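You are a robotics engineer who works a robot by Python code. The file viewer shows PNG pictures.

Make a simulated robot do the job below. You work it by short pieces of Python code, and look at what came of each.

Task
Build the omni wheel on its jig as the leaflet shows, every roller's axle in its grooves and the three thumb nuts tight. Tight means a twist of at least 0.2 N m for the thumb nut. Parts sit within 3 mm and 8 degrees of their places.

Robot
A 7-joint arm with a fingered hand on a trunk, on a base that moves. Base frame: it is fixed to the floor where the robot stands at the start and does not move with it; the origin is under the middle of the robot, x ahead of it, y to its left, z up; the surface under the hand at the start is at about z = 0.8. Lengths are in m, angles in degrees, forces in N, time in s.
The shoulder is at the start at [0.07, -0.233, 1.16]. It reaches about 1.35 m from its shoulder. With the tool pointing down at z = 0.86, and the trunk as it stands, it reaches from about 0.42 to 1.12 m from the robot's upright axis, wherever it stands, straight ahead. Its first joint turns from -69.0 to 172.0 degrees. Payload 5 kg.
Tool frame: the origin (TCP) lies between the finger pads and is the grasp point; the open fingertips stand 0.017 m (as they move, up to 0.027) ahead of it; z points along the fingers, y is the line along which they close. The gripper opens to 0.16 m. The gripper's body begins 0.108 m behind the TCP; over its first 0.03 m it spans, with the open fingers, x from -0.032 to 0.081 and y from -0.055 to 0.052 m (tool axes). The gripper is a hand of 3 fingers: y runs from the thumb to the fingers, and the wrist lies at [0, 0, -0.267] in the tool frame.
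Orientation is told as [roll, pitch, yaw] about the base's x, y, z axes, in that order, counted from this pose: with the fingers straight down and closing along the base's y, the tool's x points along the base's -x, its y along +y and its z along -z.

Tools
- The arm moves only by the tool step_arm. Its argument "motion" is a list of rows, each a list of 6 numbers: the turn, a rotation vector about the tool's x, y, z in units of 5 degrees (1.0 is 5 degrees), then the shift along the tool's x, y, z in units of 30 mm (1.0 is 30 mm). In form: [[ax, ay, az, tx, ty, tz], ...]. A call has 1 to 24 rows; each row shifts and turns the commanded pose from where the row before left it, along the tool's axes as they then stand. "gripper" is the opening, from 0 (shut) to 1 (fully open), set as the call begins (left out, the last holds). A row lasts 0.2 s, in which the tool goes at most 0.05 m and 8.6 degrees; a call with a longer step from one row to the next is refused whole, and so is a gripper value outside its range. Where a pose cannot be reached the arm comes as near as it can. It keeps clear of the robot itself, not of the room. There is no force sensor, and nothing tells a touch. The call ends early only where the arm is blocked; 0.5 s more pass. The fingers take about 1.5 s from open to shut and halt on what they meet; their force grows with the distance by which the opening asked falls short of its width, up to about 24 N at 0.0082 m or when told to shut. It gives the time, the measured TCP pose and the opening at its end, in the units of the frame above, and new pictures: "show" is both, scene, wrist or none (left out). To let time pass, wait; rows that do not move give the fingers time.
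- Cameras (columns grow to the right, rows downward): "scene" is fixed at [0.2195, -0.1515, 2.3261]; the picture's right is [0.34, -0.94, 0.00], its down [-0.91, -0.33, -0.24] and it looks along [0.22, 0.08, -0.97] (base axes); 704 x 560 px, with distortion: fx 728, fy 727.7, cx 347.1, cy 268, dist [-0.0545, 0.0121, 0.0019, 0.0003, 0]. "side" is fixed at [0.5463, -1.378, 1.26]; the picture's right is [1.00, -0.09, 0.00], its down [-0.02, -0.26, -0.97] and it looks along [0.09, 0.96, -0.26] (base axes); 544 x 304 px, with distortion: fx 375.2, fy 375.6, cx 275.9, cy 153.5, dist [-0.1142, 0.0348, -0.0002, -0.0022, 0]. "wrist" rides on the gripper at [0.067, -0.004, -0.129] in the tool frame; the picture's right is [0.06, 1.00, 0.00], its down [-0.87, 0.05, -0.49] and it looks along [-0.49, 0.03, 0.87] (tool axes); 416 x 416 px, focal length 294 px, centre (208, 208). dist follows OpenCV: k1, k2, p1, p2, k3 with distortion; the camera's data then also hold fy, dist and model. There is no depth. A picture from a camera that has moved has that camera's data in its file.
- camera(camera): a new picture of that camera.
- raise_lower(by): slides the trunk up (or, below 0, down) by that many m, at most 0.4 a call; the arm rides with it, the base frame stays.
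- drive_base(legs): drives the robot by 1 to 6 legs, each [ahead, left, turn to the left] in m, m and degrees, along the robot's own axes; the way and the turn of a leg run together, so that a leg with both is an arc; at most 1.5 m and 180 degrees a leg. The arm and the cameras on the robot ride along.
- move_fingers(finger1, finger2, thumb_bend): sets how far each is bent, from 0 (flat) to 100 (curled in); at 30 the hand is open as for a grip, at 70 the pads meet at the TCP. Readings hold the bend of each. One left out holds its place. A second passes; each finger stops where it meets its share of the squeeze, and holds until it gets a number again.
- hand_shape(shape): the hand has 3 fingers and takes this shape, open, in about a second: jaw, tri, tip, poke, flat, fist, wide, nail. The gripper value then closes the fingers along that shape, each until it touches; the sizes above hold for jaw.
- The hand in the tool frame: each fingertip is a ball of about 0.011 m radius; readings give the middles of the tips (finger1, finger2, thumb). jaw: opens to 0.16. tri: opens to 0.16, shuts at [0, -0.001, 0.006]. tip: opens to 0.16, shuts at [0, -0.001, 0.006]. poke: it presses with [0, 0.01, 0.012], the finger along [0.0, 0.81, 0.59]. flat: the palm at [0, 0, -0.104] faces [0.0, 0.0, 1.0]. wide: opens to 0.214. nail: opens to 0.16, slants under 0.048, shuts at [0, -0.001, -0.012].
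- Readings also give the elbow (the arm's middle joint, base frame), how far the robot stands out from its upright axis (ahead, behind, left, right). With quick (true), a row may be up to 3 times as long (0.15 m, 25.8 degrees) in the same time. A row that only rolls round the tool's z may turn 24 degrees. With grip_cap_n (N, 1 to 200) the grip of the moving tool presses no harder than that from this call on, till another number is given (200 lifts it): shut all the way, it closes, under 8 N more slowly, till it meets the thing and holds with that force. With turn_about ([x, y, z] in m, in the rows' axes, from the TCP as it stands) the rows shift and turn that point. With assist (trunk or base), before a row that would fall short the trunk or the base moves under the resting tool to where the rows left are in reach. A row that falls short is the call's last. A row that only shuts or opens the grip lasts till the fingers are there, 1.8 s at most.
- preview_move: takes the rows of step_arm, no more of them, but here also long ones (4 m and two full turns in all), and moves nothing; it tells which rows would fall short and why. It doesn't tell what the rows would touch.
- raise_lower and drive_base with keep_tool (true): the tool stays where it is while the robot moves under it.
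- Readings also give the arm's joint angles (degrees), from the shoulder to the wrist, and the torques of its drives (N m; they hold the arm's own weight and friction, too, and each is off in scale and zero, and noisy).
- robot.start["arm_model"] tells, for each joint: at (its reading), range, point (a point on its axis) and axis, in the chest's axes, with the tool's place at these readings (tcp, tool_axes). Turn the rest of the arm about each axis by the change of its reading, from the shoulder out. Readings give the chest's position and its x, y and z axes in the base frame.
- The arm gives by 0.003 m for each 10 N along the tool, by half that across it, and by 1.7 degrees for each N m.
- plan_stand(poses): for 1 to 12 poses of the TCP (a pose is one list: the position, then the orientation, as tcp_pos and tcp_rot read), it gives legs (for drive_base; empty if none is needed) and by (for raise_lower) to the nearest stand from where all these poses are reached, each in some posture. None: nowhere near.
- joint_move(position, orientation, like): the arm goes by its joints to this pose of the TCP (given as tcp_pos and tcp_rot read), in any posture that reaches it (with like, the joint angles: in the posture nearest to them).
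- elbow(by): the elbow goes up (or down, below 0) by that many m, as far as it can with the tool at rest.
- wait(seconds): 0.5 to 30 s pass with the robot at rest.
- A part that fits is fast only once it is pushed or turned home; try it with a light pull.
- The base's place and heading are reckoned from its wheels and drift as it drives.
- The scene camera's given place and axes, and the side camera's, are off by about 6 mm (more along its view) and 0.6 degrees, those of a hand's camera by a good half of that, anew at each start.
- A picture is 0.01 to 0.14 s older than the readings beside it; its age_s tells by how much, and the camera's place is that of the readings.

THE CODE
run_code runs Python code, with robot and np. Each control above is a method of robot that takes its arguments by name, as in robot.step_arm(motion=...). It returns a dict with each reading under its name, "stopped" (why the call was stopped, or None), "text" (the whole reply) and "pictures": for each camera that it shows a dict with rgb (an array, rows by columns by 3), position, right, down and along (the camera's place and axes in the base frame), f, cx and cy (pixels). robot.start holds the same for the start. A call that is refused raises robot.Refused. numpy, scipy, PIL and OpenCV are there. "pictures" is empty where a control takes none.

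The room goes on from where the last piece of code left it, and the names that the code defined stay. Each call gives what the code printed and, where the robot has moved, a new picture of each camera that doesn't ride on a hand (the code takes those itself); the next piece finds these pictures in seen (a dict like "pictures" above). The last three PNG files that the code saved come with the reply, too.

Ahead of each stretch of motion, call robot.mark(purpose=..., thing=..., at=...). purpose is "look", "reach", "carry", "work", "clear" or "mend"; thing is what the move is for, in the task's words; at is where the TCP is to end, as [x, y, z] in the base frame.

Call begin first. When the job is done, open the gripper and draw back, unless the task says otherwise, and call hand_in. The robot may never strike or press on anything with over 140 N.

Request:
begin()

```text
The code runs in /workdir/runs/start0.
time_s: 0.0
tcp_pos: [0.6835, -0.1238, 1.0748]
tcp_rot: [-0.1, 0.0, 0.0]
grip_width: 0.1594
shape: jaw
bend: [30.0, 30.0, 30.0]
fingertips: [[0.0148, 0.0906, 0.0073], [-0.0151, 0.0892, 0.0067], [0.0008, -0.0917, 0.0052]]
joint angles: [126.8, 32.2, -106.0, 110.4, -83.7, 30.2, 75.6]
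joint torques: [28.82, -4.24, 12.48, -4.33, 0.11, 0.07, -0.02]
elbow: [0.4718, -0.501, 1.448]
trunk travel left (down, up): [-0.55, 0.39]
robot x, y, heading: [0.0003, 0.0025, -0.1]
stands out: [0.743, 0.28, 0.28, 0.594]
chest position: [0.006, -0.0042, 1.1592]
chest axes: [[1.0, 0.0, -0.0043], [0.0, 1.0, 0.0034], [0.0043, -0.0034, 1.0]]
at 0 s; pictures: scene, side
```

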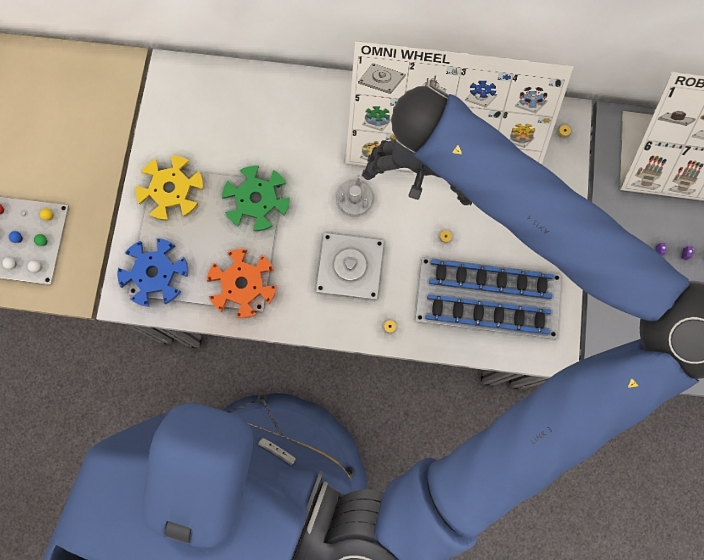

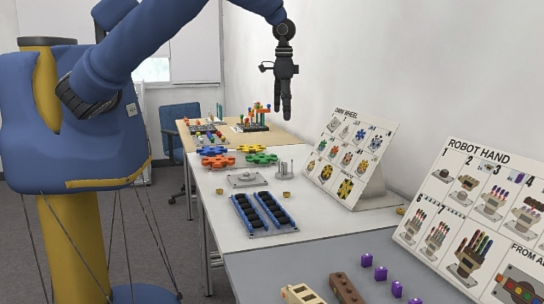

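```python
from PIL import Image
import cv2
print(robot.start.keys())
print(robot.start['arm_model'])
P={}
for c in ['scene','side','wrist']:
    r=robot.camera(camera=c)
    p=r['pictures'][c]; P[c]=p
    print(c,{k:(v if k!='rgb' else v.shape) for k,v in p.items()})
Image.fromarray(P['wrist']['rgb']).resize((1040,1040),Image.LANCZOS).save('w.png')
Image.fromarray(P['scene']['rgb']).crop((330,30,600,200)).resize((1350,850),Image.LANCZOS).save('s1.png')
Image.fromarray(P['side']['rgb']).crop((180,90,420,250)).resize((1440,960),Image.LANCZOS).save('s2.png')
```

```text
dict_keys(['stopped', 'text', 'time_s', 'tcp_pos', 'tcp_rot', 'grip_width', 'shape', 'bend', 'fingertips', 'joint angles', 'joint torques', 'elbow', 'trunk travel left (down, up)', 'robot x, y, heading', 'stands out', 'chest position', 'chest axes', 'pictures', 'arm_model'])
{'at': [126.84, 32.18, -105.97, 110.45, -83.72, 30.16, 75.56], 'range': [[-66.0, 170.0], [-23.0, 147.0], [-147.0, 147.0], [2.0, 144.0], [-84.0, 84.0], [-115.0, 115.0], [-172.0, 172.0]], 'point': [[0.0651, -0.1414, 0.0013], [0.065, -0.2293, 0.0016], [0.1788, -0.3188, 0.0879], [0.4659, -0.4968, 0.2925], [0.6255, -0.1027, 0.2702], [0.672, -0.115, 0.1892], [0.6724, -0.1153, 0.1342]], 'axis': [[0.0, -1.0, 0.0034], [0.603, -0.0027, -0.7977], [0.6751, -0.5309, 0.5122], [-0.4629, 0.2357, 0.8545], [0.8333, -0.2131, 0.5101], [0.2499, 0.9683, -0.0038], [0.0077, -0.0059, -1.0]], 'slides': [False, False, False, False, False, False, False], 'tcp': [0.674, -0.1165, -0.0775], 'tool_axes': [[-1.0, 0.0005, -0.0077], [0.0005, 1.0, -0.0059], [0.0077, -0.0059, -1.0]]}
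scene {'position': array([ 0.2195, -0.1515,  2.3261]), 'right': array([ 0.3379, -0.9412,  0.    ]), 'down': array([-0.9143, -0.3282, -0.2375]), 'along': array([ 0.2236,  0.0803, -0.9714]), 'f': 728.0, 'cx': 347.1, 'cy': 268.0, 'fy': 727.7, 'dist': array([-0.0545,  0.0121,  0.0019,  0.0003,  0.    ]), 'model': 'radial', 'age_s': 0.128, 'rgb': (560, 704, 3)}
side {'position': array([ 0.5463, -1.378 ,  1.26  ]), 'right': array([ 0.9958, -0.0919,  0.    ]), 'down': array([-0.0236, -0.2557, -0.9665]), 'along': array([ 0.0888,  0.9624, -0.2568]), 'f': 375.2, 'cx': 275.9, 'cy': 153.5, 'fy': 375.6, 'dist': array([-0.1142,  0.0348, -0.0002, -0.0022,  0.    ]), 'model': 'radial', 'age_s': 0.106, 'rgb': (304, 544, 3)}
wrist {'position': array([ 0.6153, -0.1278,  1.2055]), 'right': array([-0.062 ,  0.9981,  0.001 ]), 'down': array([0.8693, 0.0535, 0.4914]), 'along': array([ 0.4904,  0.0313, -0.8709]), 'f': 293.7, 'cx': 208.0, 'cy': 208.0, 'age_s': 0.121, 'rgb': (416, 416, 3)}
at 0 s; pictures: w.png, s1.png, s2.png
```

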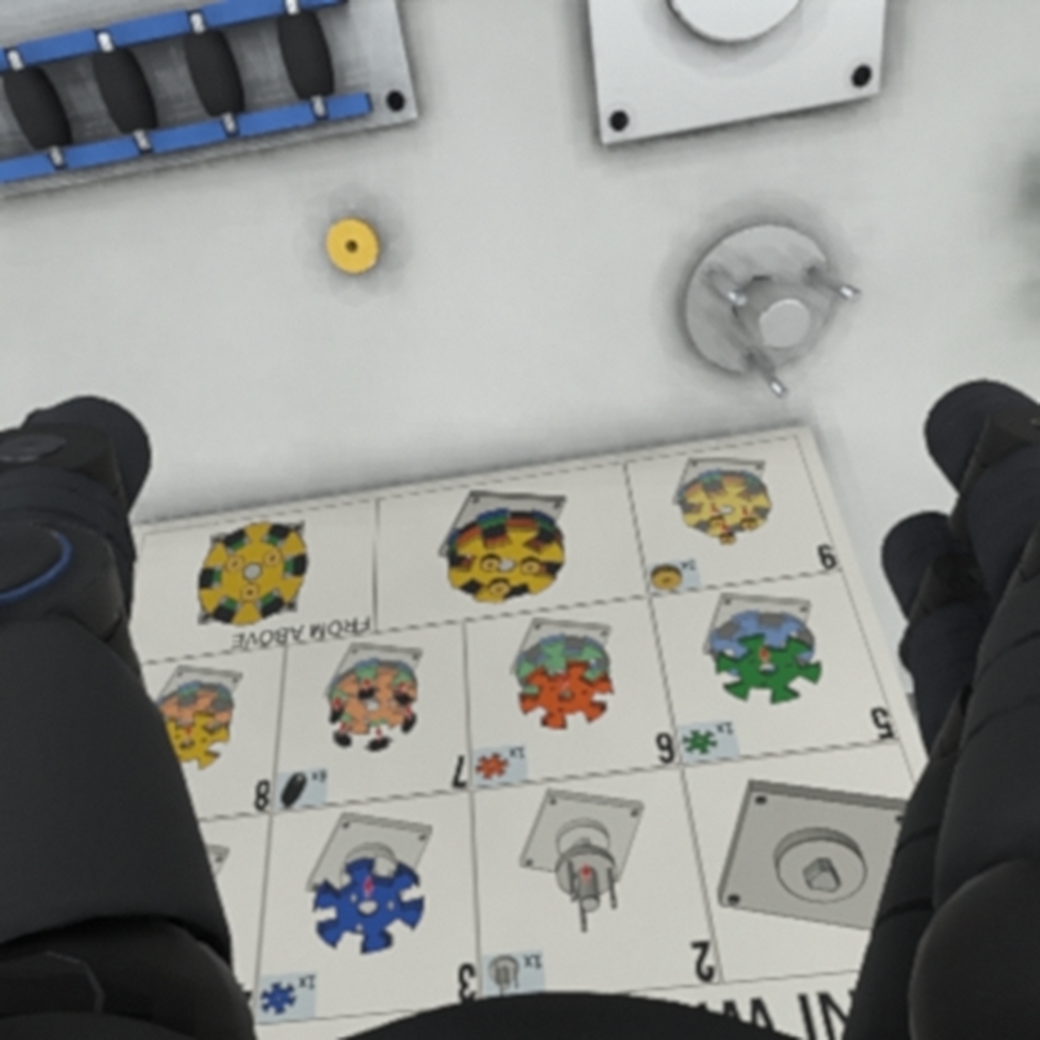

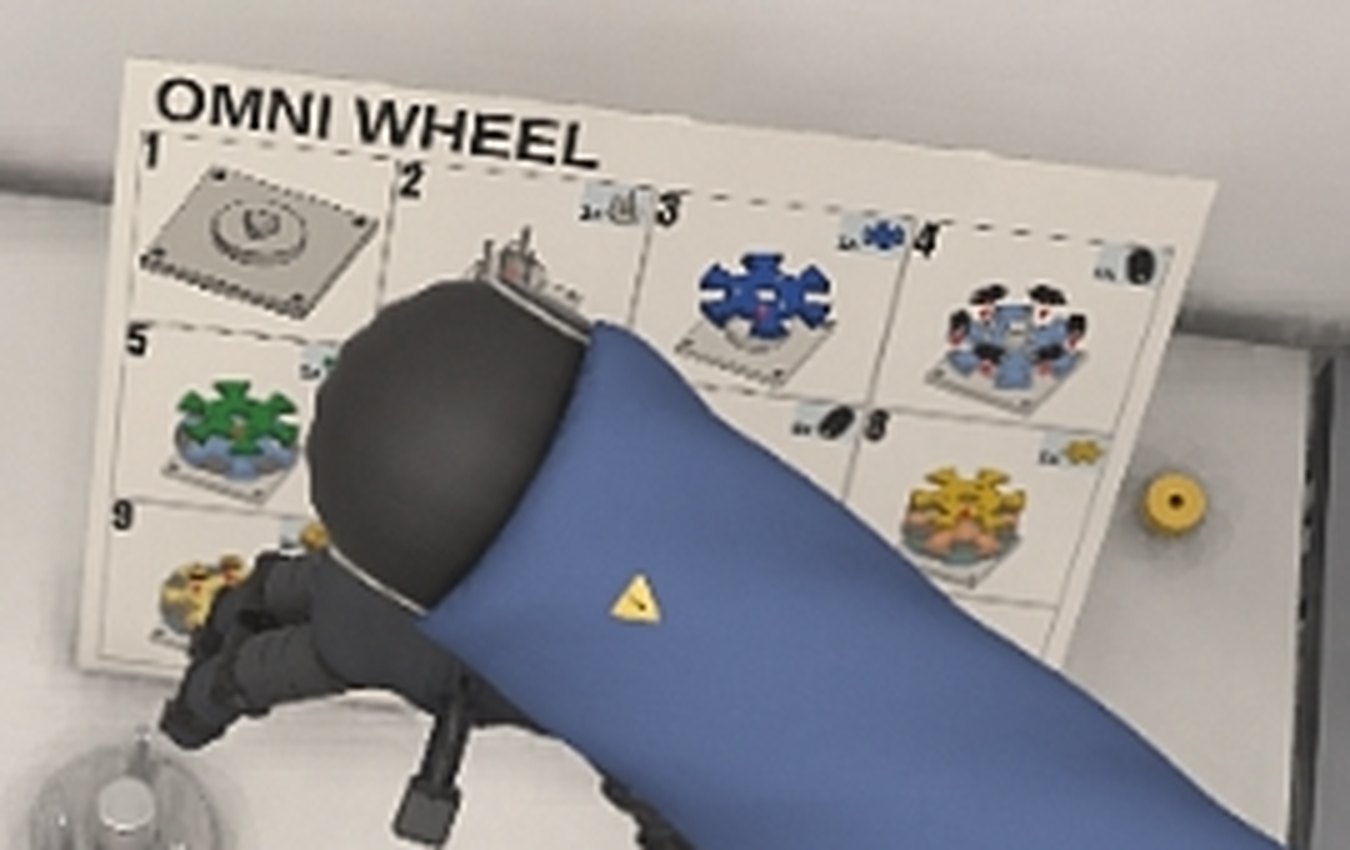

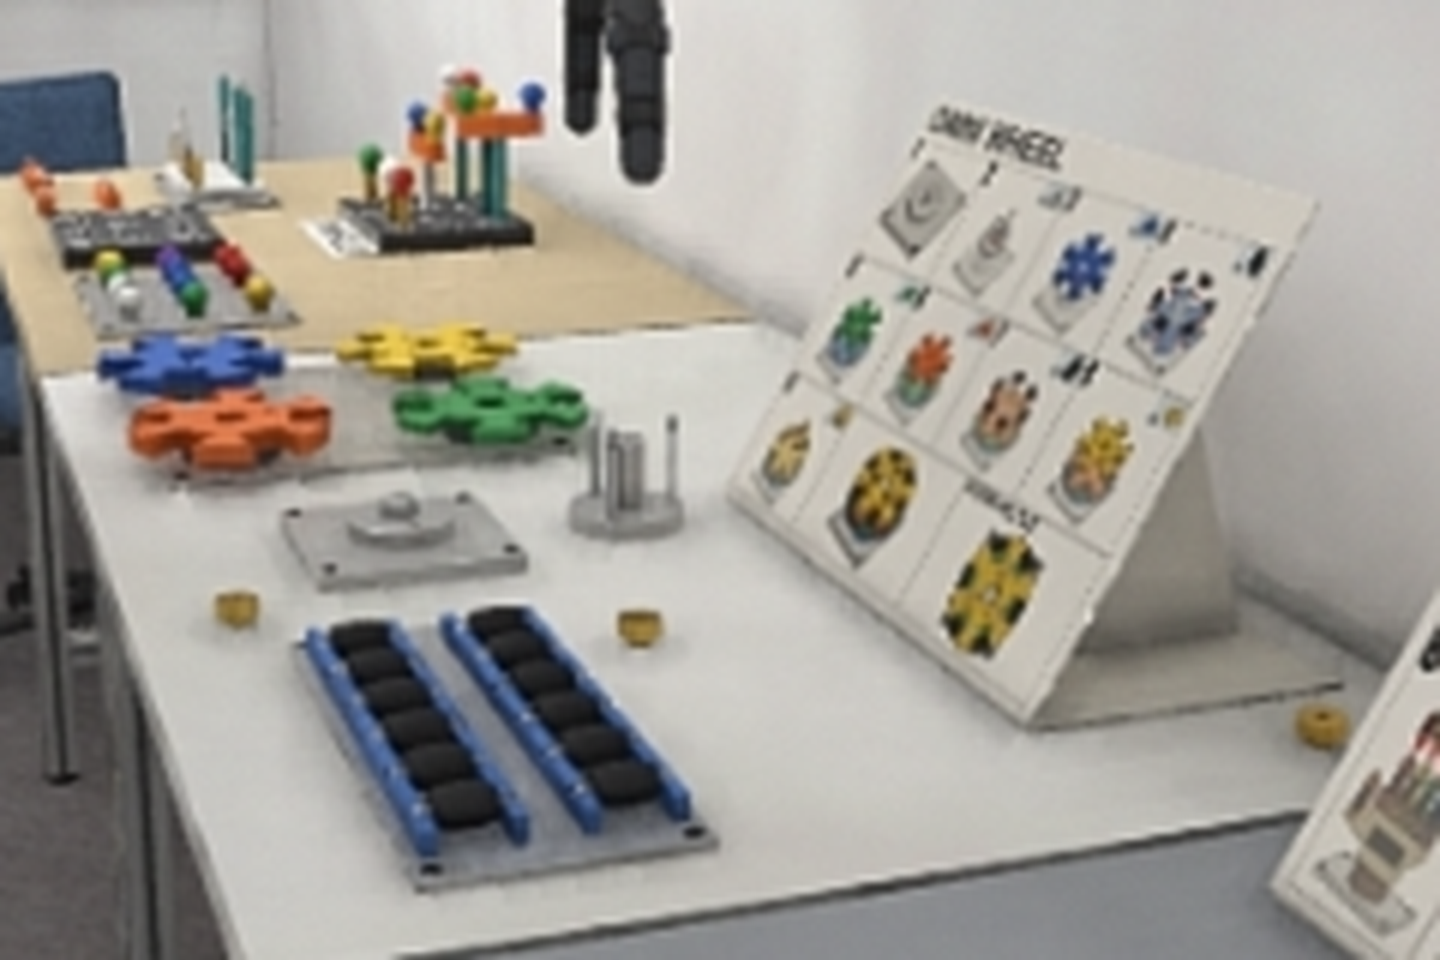

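```python
import os
print(os.getcwd())
def crop(img,box,s,name,rot=False):
    im=Image.fromarray(img).crop(box); im=im.resize((int(im.width*s),int(im.height*s)),Image.BICUBIC)
    if rot: im=im.rotate(180)
    im.save(name)
crop(P['wrist']['rgb'],(50,160,380,416),4.5,'a.png',True)
crop(P['scene']['rgb'],(105,140,305,330),6,'b.png')
crop(P['scene']['rgb'],(300,160,580,350),5,'c.png')
```

```text
/workdir/runs/start0
at 0 s; pictures: a.png, b.png, c.png
```

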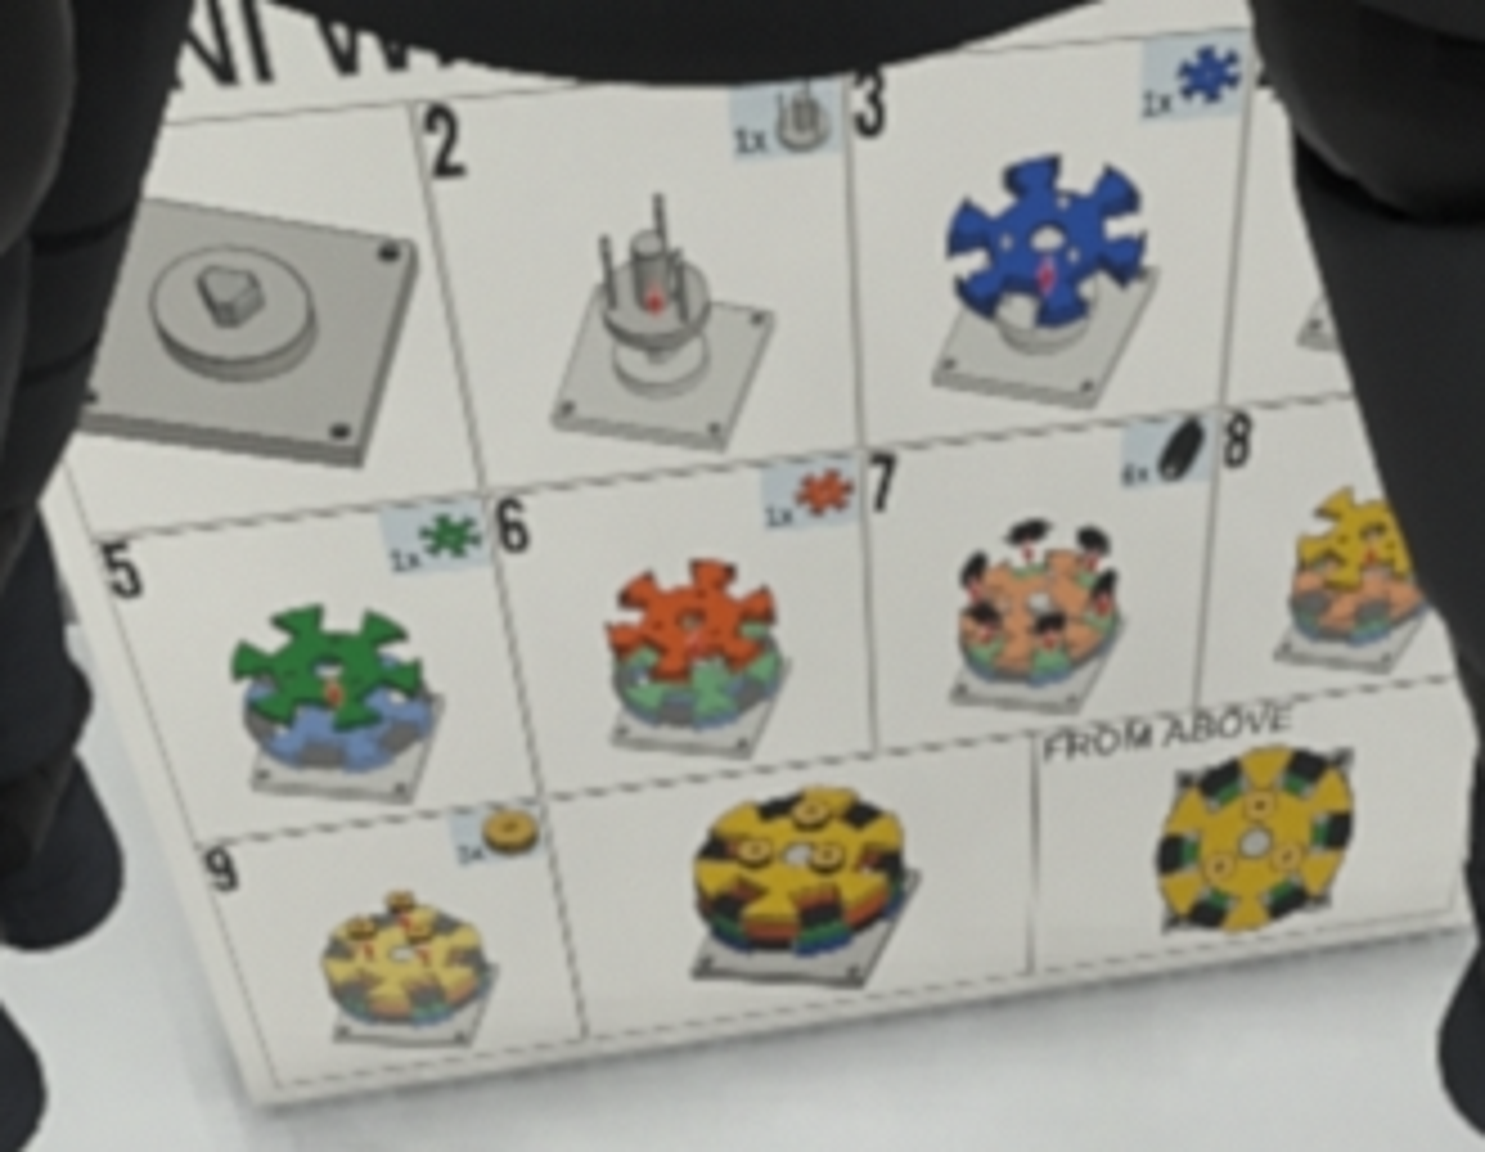

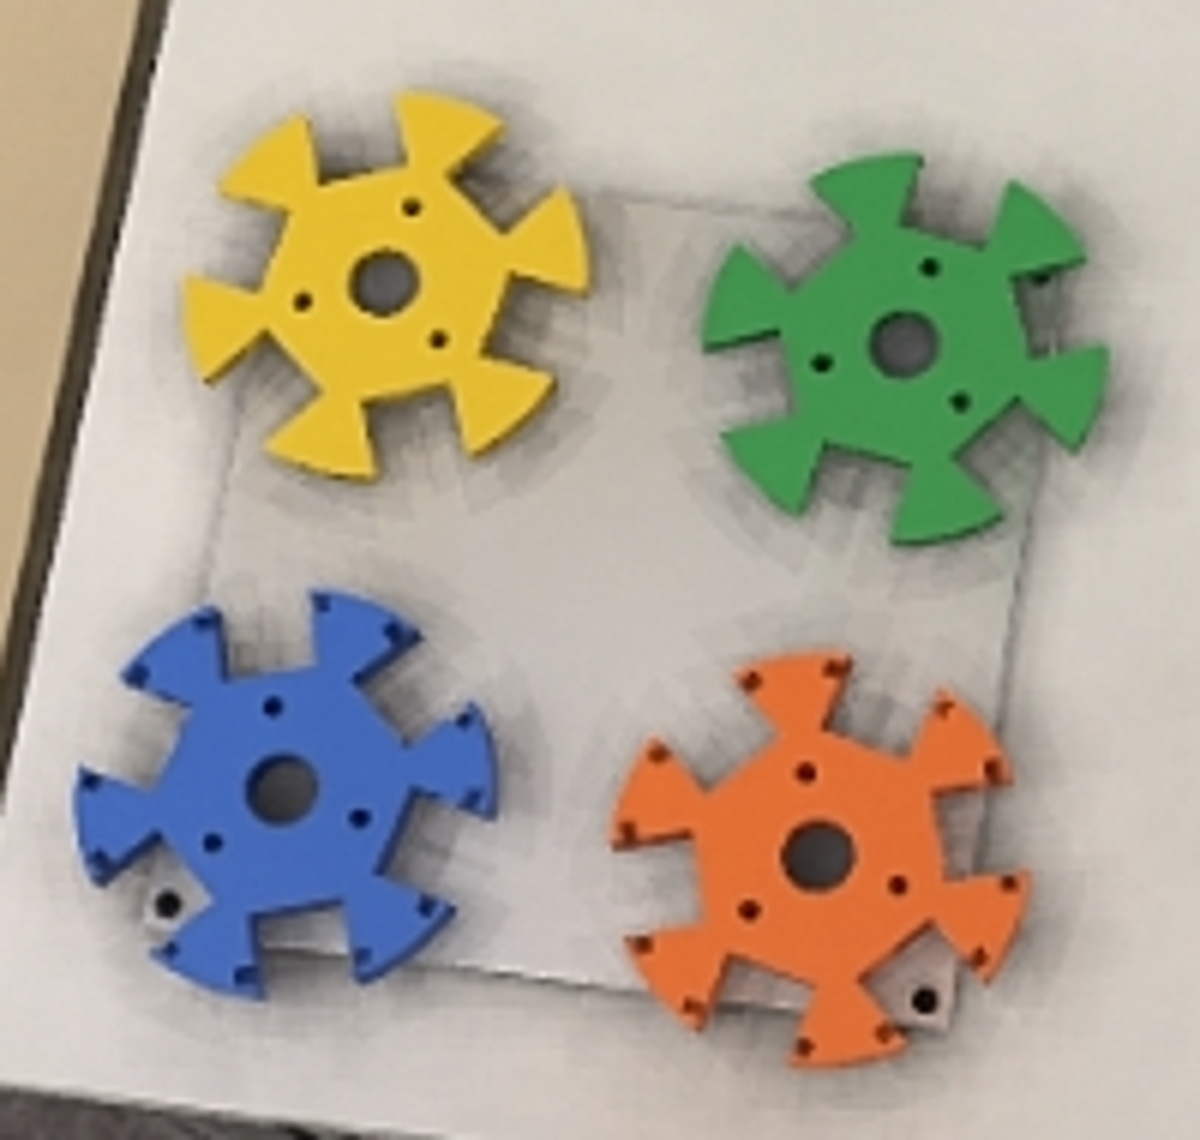

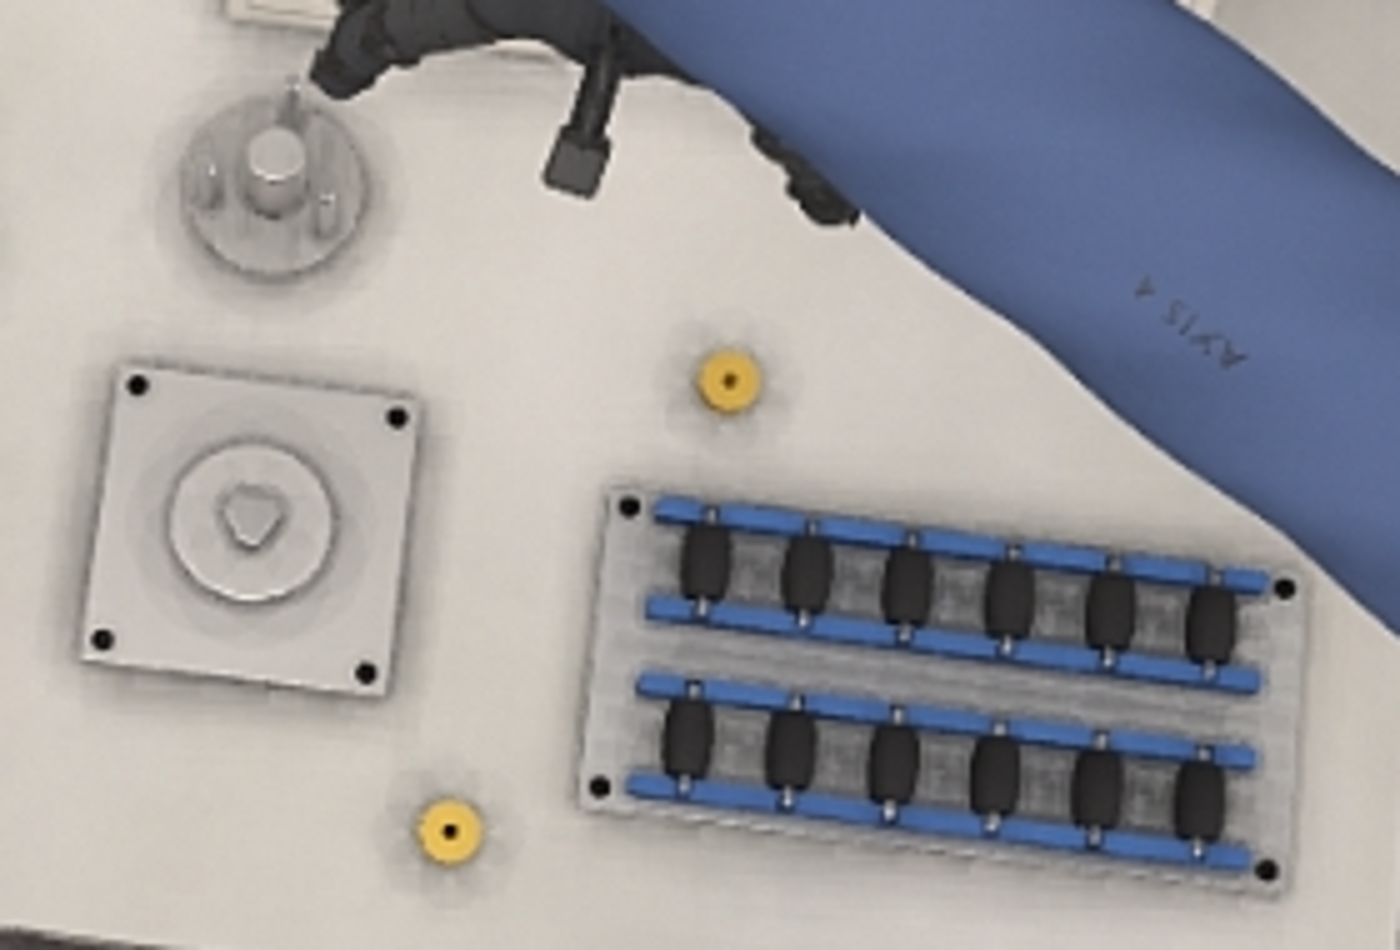

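```python
src = r'''
import numpy as np, cv2
from PIL import Image, ImageDraw
from scipy.spatial.transform import Rotation as Rot
from scipy.optimize import least_squares
np.set_printoptions(precision=4,suppress=True,linewidth=160)
def camR(p):
    M=np.array([p['right'],p['down'],p['along']],float)
    u,s,vt=np.linalg.svd(M); return u@vt   # world->cam
def Kd(p):
    K=np.array([[p['f'],0,p['cx']],[0,p.get('fy',p['f']),p['cy']],[0,0,1.]])
    d=np.array(p.get('dist',np.zeros(5)),float); return K,d
def proj(p,X):
    X=np.atleast_2d(np.array(X,float)); c=(X-np.array(p['position']))@camR(p).T
    K,d=Kd(p); x=c[:,0]/c[:,2]; y=c[:,1]/c[:,2]; r2=x*x+y*y
    k=1+d[0]*r2+d[1]*r2**2+d[4]*r2**3
    xd=x*k+2*d[2]*x*y+d[3]*(r2+2*x*x); yd=y*k+d[2]*(r2+2*y*y)+2*d[3]*x*y
    return np.stack([K[0,0]*xd+K[0,2],K[1,1]*yd+K[1,2]],1)
def ray(p,uv):
    uv=np.atleast_2d(np.array(uv,float)); K,d=Kd(p)
    n=cv2.undistortPoints(uv.reshape(-1,1,2),K,d).reshape(-1,2)
    v=np.c_[n,np.ones(len(n))]@camR(p); return v/np.linalg.norm(v,axis=1)[:,None]
def onz(p,uv,z):
    v=ray(p,uv); o=np.array(p['position']); t=(z-o[2])/v[:,2]; return o+v*t[:,None]
def tri(obs):
    A=np.zeros((3,3)); b=np.zeros(3)
    for p,uv in obs:
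        v=ray(p,uv)[0]; M=np.eye(3)-np.outer(v,v); A+=M; b+=M@np.array(p['position'])
    X=np.linalg.solve(A,b)
    return X,[np.round(proj(p,X)[0]-np.array(uv),2) for p,uv in obs]
def crop(img,box,s,name,rot=False,grid=0):
    im=Image.fromarray(img).crop(box); im=im.resize((int(im.width*s),int(im.height*s)),Image.BICUBIC)
    if grid:
        d=ImageDraw.Draw(im)
        for u in range((box[0]//grid+1)*grid,box[2],grid):
            x=(u-box[0]+.5)*s; d.line([x,0,x,8],fill=(255,0,0)); d.text((x+2,8),str(u),fill=(255,0,0))
        for v in range((box[1]//grid+1)*grid,box[3],grid):
            y=(v-box[1]+.5)*s; d.line([0,y,8,y],fill=(255,0,0)); d.text((10,y-5),str(v),fill=(255,0,0))
    if rot: im=im.rotate(180)
    im.save(name)
def unc(xy,box,s):
    xy=np.array(xy,float); return xy/s+np.array(box[:2])-0.5
R0=np.diag([-1.,1,-1])
def rpy2R(r): return Rot.from_euler('xyz',r,degrees=True).as_matrix()@R0
def R2rpy(R): return Rot.from_matrix(R@R0.T).as_euler('xyz',degrees=True)
'''
open('lib.py','w').write(src); exec(src)
S=P['scene']; W=P['wrist']; D=P['side']
bb=(105,140); cb=(300,160)
for n,xy in dict(yellow=(384,284),green=(903,345),blue=(282,790),orange=(818,856)).items():
    print(n,onz(S,unc(xy,bb,6),0.835))
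for n,xy,z in [('hub',(275,185),.81),('jig',(250,520),.82),('nutA',(729,381),.81),('nutB',(450,831),.81),('r0',(706,562),.825),('r5',(1212,623),.825),('r6',(689,738),.825),('r11',(1200,800),.825)]:
    print(n,onz(S,unc(xy,cb,5),z))
print('nutC',onz(S,(564.5,130),.81))
# triangulate
wb=(0,0)
print('nutA',tri([(S,unc((729,381),cb,5)),(W,unc((352,246),wb,2.5))]))
print('nutA',tri([(S,unc((729,381),cb,5)),(D,unc((640,617),(180,90),6))]))
print('jig bolt',tri([(S,unc((397,417),cb,5)),(W,unc((619,120),wb,2.5))]))
print('jig bolt',tri([(S,unc((138,385),cb,5)),(W,unc((861,75),wb,2.5))]))
print('rack bolt',tri([(S,unc((629,507),cb,5)),(W,unc((396,100),wb,2.5))]))
print('hub top',tri([(S,unc((276,153),cb,5)),(W,unc((785,322),wb,2.5))]))
print('hub top',tri([(S,unc((276,153),cb,5)),(D,unc((626,433),(180,90),6))]))
```

```text
yellow [[0.6028 0.3994 0.835 ]]
green [[0.6443 0.2128 0.835 ]]
blue [[0.4166 0.3589 0.835 ]]
orange [[0.4584 0.1715 0.835 ]]
hub [[0.7263 0.0132 0.81  ]]
jig [[ 0.5772 -0.0285  0.82  ]]
nutA [[ 0.7084 -0.2024  0.81  ]]
nutB [[ 0.4809 -0.1524  0.81  ]]
r0 [[ 0.6241 -0.2172  0.825 ]]
r5 [[ 0.6716 -0.4277  0.825 ]]
r6 [[ 0.5495 -0.234   0.825 ]]
r11 [[ 0.5968 -0.4441  0.825 ]]
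nutC [[ 1.0383 -0.3808  0.81  ]]
nutA (array([ 0.6713, -0.1945,  0.9075]), [array([-3.02,  1.81]), array([-4.8 ,  5.59])])
nutA (array([ 0.698 , -0.2022,  0.8132]), [array([-1.36,  3.91]), array([ 2.52, -0.85])])
jig bolt (array([ 0.619 , -0.0836,  0.8934]), [array([3.  , 2.01]), array([7.44, 2.64])])
jig bolt (array([0.6022, 0.0245, 0.8453]), [array([2.84, 5.06]), array([7.54, 8.87])])
rack bolt (array([ 0.6167, -0.1759,  0.8908]), [array([-0.97,  0.12]), array([-1.93,  0.89])])
hub top (array([0.7068, 0.0056, 0.8676]), [array([0.37, 6.71]), array([ 3.22, 11.83])])
hub top (array([0.7142, 0.0122, 0.8585]), [array([-1.44,  4.07]), array([ 2.23, -0.78])])
at 0 s; pictures: none, as the robot has not moved
```

```python
src2 = r'''
import pickle, time
def pose_of(r): return np.array(r['tcp_pos'],float), rpy2R(r['tcp_rot'])
def Ryaw(y,pitch=0,roll=0): return rpy2R([roll,pitch,y])
def rows_between(poses,p0,R0_):
    rows=[]; p,R=p0,R0_
    for q,Q in poses:
        rv=Rot.from_matrix(R.T@Q).as_rotvec(degrees=True)
        t=R.T@(q-p)
        rows.append([*(rv/5),*(t/0.03)]); p,R=q,Q
    return [[float(x) for x in r] for r in rows]
def prev(p,R,p0=None,Rs=None):
    rows=rows_between([(np.array(p,float),R)],CMD[0],CMD[1])
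    return robot.preview_move(motion=rows)
'''
open('lib2.py','w').write(src2); exec(src2)
CMD=list(pose_of(robot.start))
for n,p,y in [('hub',(0.72,0.01,0.83),10),('jig',(0.57,-0.03,0.85),10),('blue',(0.41,0.36,0.85),0),('blue',(0.41,0.36,0.85),60),('yellow',(0.6,0.4,0.85),0),('yellow',(0.6,0.4,0.85),60),('r11',(0.59,-0.44,0.83),12),('nutC',(1.03,-0.38,0.82),0),('nutC',(1.03,-0.38,0.82),90),('jig',(0.57,-0.03,0.85),-80),('jig',(0.57,-0.03,0.85),170)]:
    r=prev(p,Ryaw(y)); print(n,y,r['text'])
print(r.keys())
crop(W['rgb'],(280,300,370,380),14,'a.png',True)
crop(S['rgb'],(330,245,372,285),24,'b.png')
crop(W['rgb'],(60,190,240,270),8,'c.png',True)
```

```text
hub 10 every row is in reach
fingertips at the last pose, as now bent (base frame): [[0.688, 0.098, 0.825], [0.718, 0.103, 0.825], [0.735, -0.079, 0.826]]
jig 10 every row is in reach
fingertips at the last pose, as now bent (base frame): [[0.538, 0.058, 0.845], [0.568, 0.063, 0.845], [0.585, -0.119, 0.846]]
blue 0 every row is in reach
fingertips at the last pose, as now bent (base frame): [[0.394, 0.452, 0.845], [0.424, 0.452, 0.845], [0.409, 0.27, 0.847]]
blue 60 every row is in reach
fingertips at the last pose, as now bent (base frame): [[0.323, 0.394, 0.845], [0.338, 0.42, 0.845], [0.489, 0.316, 0.847]]
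yellow 0 every row is in reach
fingertips at the last pose, as now bent (base frame): [[0.584, 0.492, 0.845], [0.614, 0.492, 0.845], [0.599, 0.31, 0.847]]
yellow 60 every row is in reach
fingertips at the last pose, as now bent (base frame): [[0.513, 0.434, 0.845], [0.528, 0.46, 0.845], [0.679, 0.355, 0.847]]
r11 12 every row is in reach
fingertips at the last pose, as now bent (base frame): [[0.555, -0.354, 0.824], [0.584, -0.347, 0.824], [0.608, -0.528, 0.826]]
nutC 0 every row is in reach
fingertips at the last pose, as now bent (base frame): [[1.014, -0.289, 0.814], [1.044, -0.289, 0.814], [1.028, -0.471, 0.816]]
nutC 90 every row is in reach
fingertips at the last pose, as now bent (base frame): [[0.938, -0.394, 0.814], [0.938, -0.364, 0.814], [1.12, -0.379, 0.816]]
jig -80 would fall short: row 1 (row 1: joint 5, 7 at its end (1 is at the shoulder); short by 0.016 m and 5.0 degrees; another posture of the arm reaches the last pose; with assist the robot looks for a place from which the rows are in reach)
fingertips at the last pose, as now bent (base frame): [[0.655, 0.002, 0.845], [0.66, -0.028, 0.845], [0.478, -0.044, 0.846]]
jig 170 every row is in reach
fingertips at the last pose, as now bent (base frame): [[0.568, -0.12, 0.844], [0.538, -0.114, 0.844], [0.585, 0.062, 0.847]]
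dict_keys(['stopped', 'text', 'every row is in reach', 'fingertips at the last pose, as now bent (base frame)', 'pictures'])
at 0 s; pictures: scene, side, a.png, b.png, c.png
```

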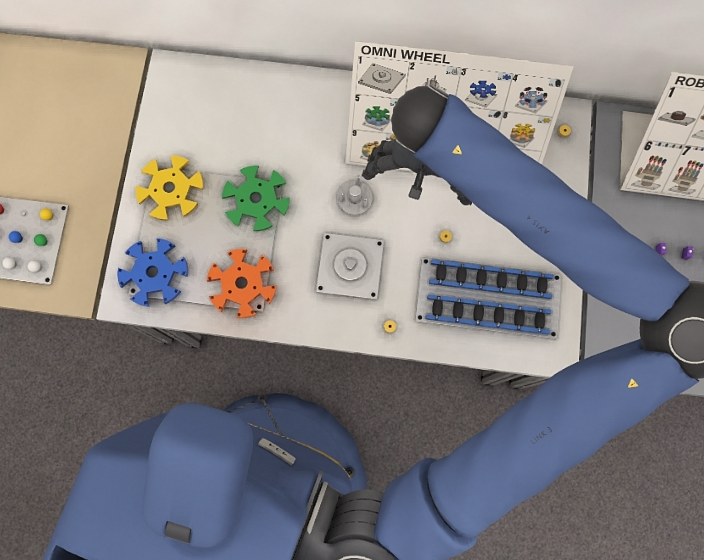

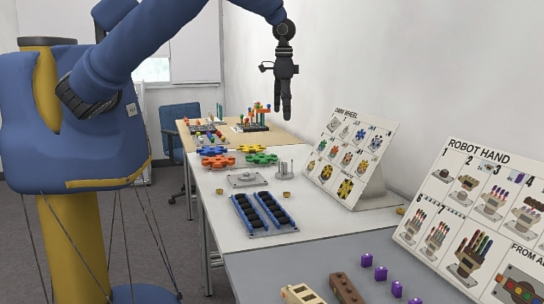

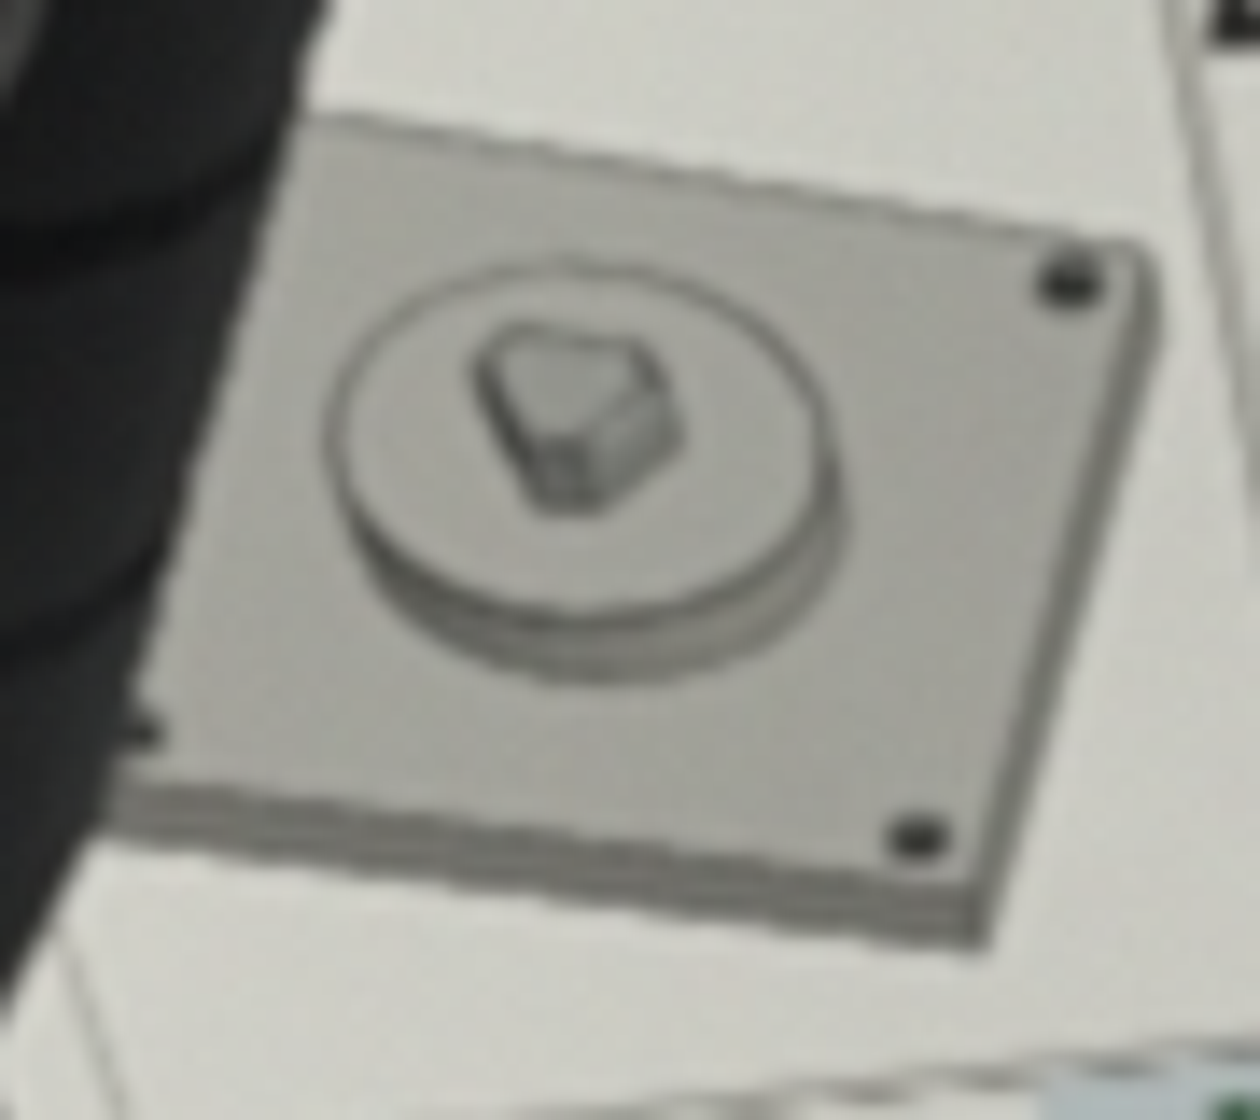

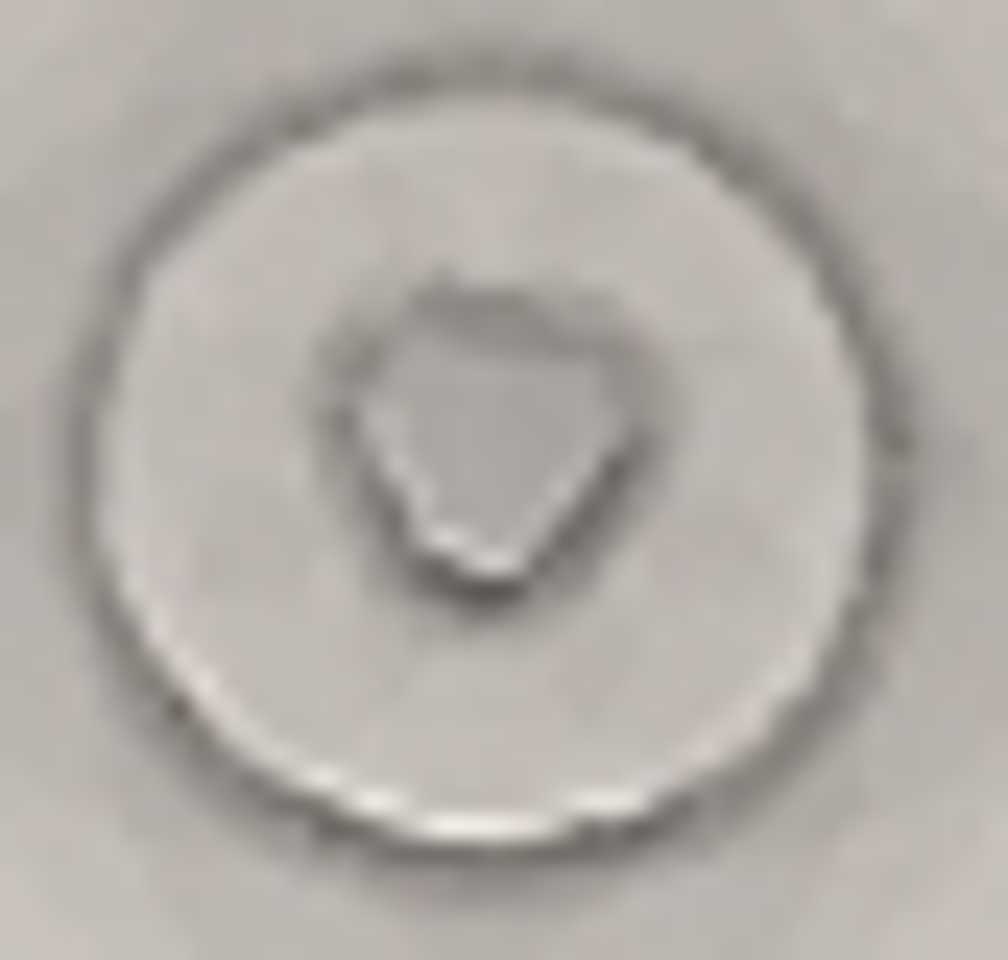

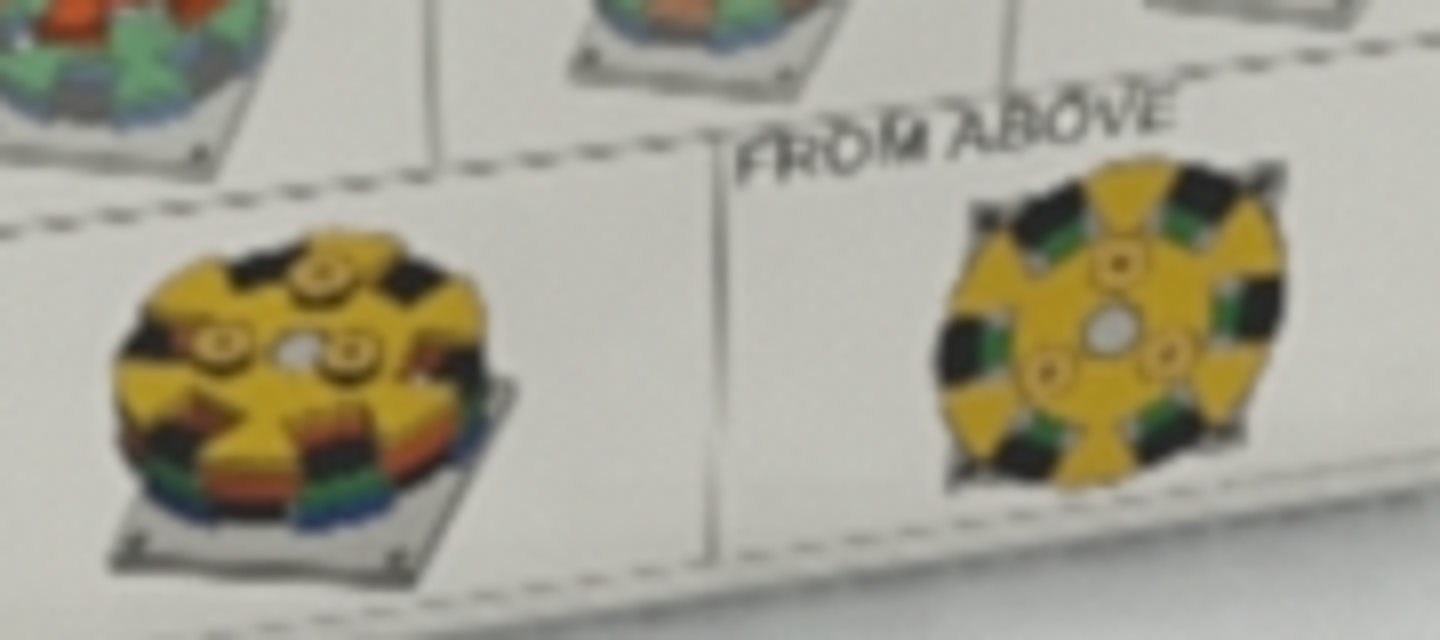

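```python
src3 = r'''
from scipy.spatial.transform import Slerp
def path(wps,v=0.035,w=7.0,wz=18.0,ease=True,start=None):
    # wps: list of (p,R); smooth polyline with rounded corners, returns poses per row
    p0,Rs=start if start is not None else (CMD[0],CMD[1])
    pts=[(np.array(p0,float),Rs)]+[(np.array(p,float),R) for p,R in wps]
    T=[0]
    for (a,A),(b,B) in zip(pts[:-1],pts[1:]):
        rv=Rot.from_matrix(A.T@B).as_rotvec(degrees=True)
        T.append(T[-1]+max(np.linalg.norm(b-a)/v,np.linalg.norm(rv)/w,1e-3))
    T=np.array(T); tot=T[-1]
    n=int(np.ceil(tot+(1.0 if ease and tot>1.5 else 0)-1e-6)); n=max(n,1)
    if ease and n>=3:
        wts=np.ones(n); wts[0]=wts[-1]=0.5
    else: wts=np.ones(n)
    s=np.cumsum(wts)/wts.sum()*tot
    sl=Slerp(T,Rot.from_matrix([R for _,R in pts])); PP=np.array([p for p,_ in pts])
    out=[]
    for t in s:
        t=min(t,tot)
        out.append((np.array([np.interp(t,T,PP[:,k]) for k in range(3)]),sl(t).as_matrix()))
    return out
def run(poses,show=None,gripper=None,**kw):
    r=None
    for i in range(0,len(poses),24):
        ch=poses[i:i+24]; rows=rows_between(ch,CMD[0],CMD[1]); a=dict(motion=rows,**kw)
        if gripper is not None and i==0: a['gripper']=float(gripper)
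        if show and i+24>=len(poses): a['show']=show
        r=robot.step_arm(**a); CMD[0],CMD[1]=ch[-1][0].copy(),ch[-1][1].copy()
        if r['stopped']:
            print('STOPPED',r['stopped']); CMD[0],CMD[1]=pose_of(r); break
    global LAST; LAST=r
    return r
def go(*wps,show=None,gripper=None,v=0.035,w=7.0,**kw):
    return run(path(list(wps),v=v,w=w),show=show,gripper=gripper,**kw)
def rep(r):
    print('t',r['time_s'],'tcp',r['tcp_pos'],r['tcp_rot'],'err mm',np.round((np.array(r['tcp_pos'])-CMD[0])*1000,1),'w',r['grip_width'],'bend',r['bend'])
    print('  tips',r['fingertips']); print('  q',r['joint angles'],'tau',r['joint torques'])
def snap(name):
    r=robot.camera(camera='wrist'); p=r['pictures']['wrist']
    for k in ['tcp_pos','tcp_rot','fingertips','grip_width','joint angles']:
        p[k]=r.get(k,LAST.get(k) if LAST else None)
    p['cmd']=(CMD[0].copy(),CMD[1].copy())
    V[name]=p; pickle.dump(V,open('V.pkl','wb')); return p
def big(p,name='w.png',s=2.5,rot=False): crop(p['rgb'],(0,0,p['rgb'].shape[1],p['rgb'].shape[0]),s,name,rot=rot,grid=20)
'''
open('lib3.py','w').write(src3); exec(src3)
V={}; LAST=robot.start
r=robot.camera(camera='wrist'); print(r.keys())
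snap('start')
robot.mark(purpose='look',thing='jig and hub',at=[0.575,-0.025,0.93])
r=go(((0.575,-0.025,0.93),Ryaw(12.7)))
rep(r); p=snap('jig1'); big(p)
print({k:v for k,v in p.items() if k!='rgb'})
```

```text
dict_keys(['stopped', 'text', 'taken', 'pictures'])
t 2.6 tcp [0.5743, -0.0223, 0.9303] [0.2, 0.2, 12.5] err mm [-0.7  2.7  0.3] w 0.1595 bend [30.0, 30.0, 30.0]
  tips [[0.0152, 0.0893, 0.0061], [-0.0151, 0.0907, 0.0055], [0.0008, -0.0917, 0.0052]]
  q [124.5, 22.9, -113.3, 126.1, -64.3, 20.4, 88.8] tau [28.24, -0.94, 11.64, -2.51, 0.06, 0.17, -0.02]
{'position': array([ 0.51  , -0.0404,  1.0596]), 'right': array([-0.2766,  0.961 ,  0.0035]), 'down': array([0.8389, 0.2396, 0.4887]), 'along': array([ 0.4688,  0.1381, -0.8724]), 'f': 293.7, 'cx': 208.0, 'cy': 208.0, 'age_s': 0.117, 'tcp_pos': [0.5743, -0.0223, 0.9303], 'tcp_rot': [0.2, 0.2, 12.5], 'fingertips': [[0.0152, 0.0893, 0.0061], [-0.0151, 0.0907, 0.0055], [0.0008, -0.0917, 0.0052]], 'grip_width': 0.1595, 'joint angles': [124.5, 22.9, -113.3, 126.1, -64.3, 20.4, 88.8], 'cmd': (array([ 0.575, -0.025,  0.93 ]), array([[-0.9755, -0.2198, -0.    ],
       [-0.2198,  0.9755,  0.    ],
       [-0.    ,  0.    , -1.    ]]))}
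at 3 s; pictures: scene, side, w.png
```

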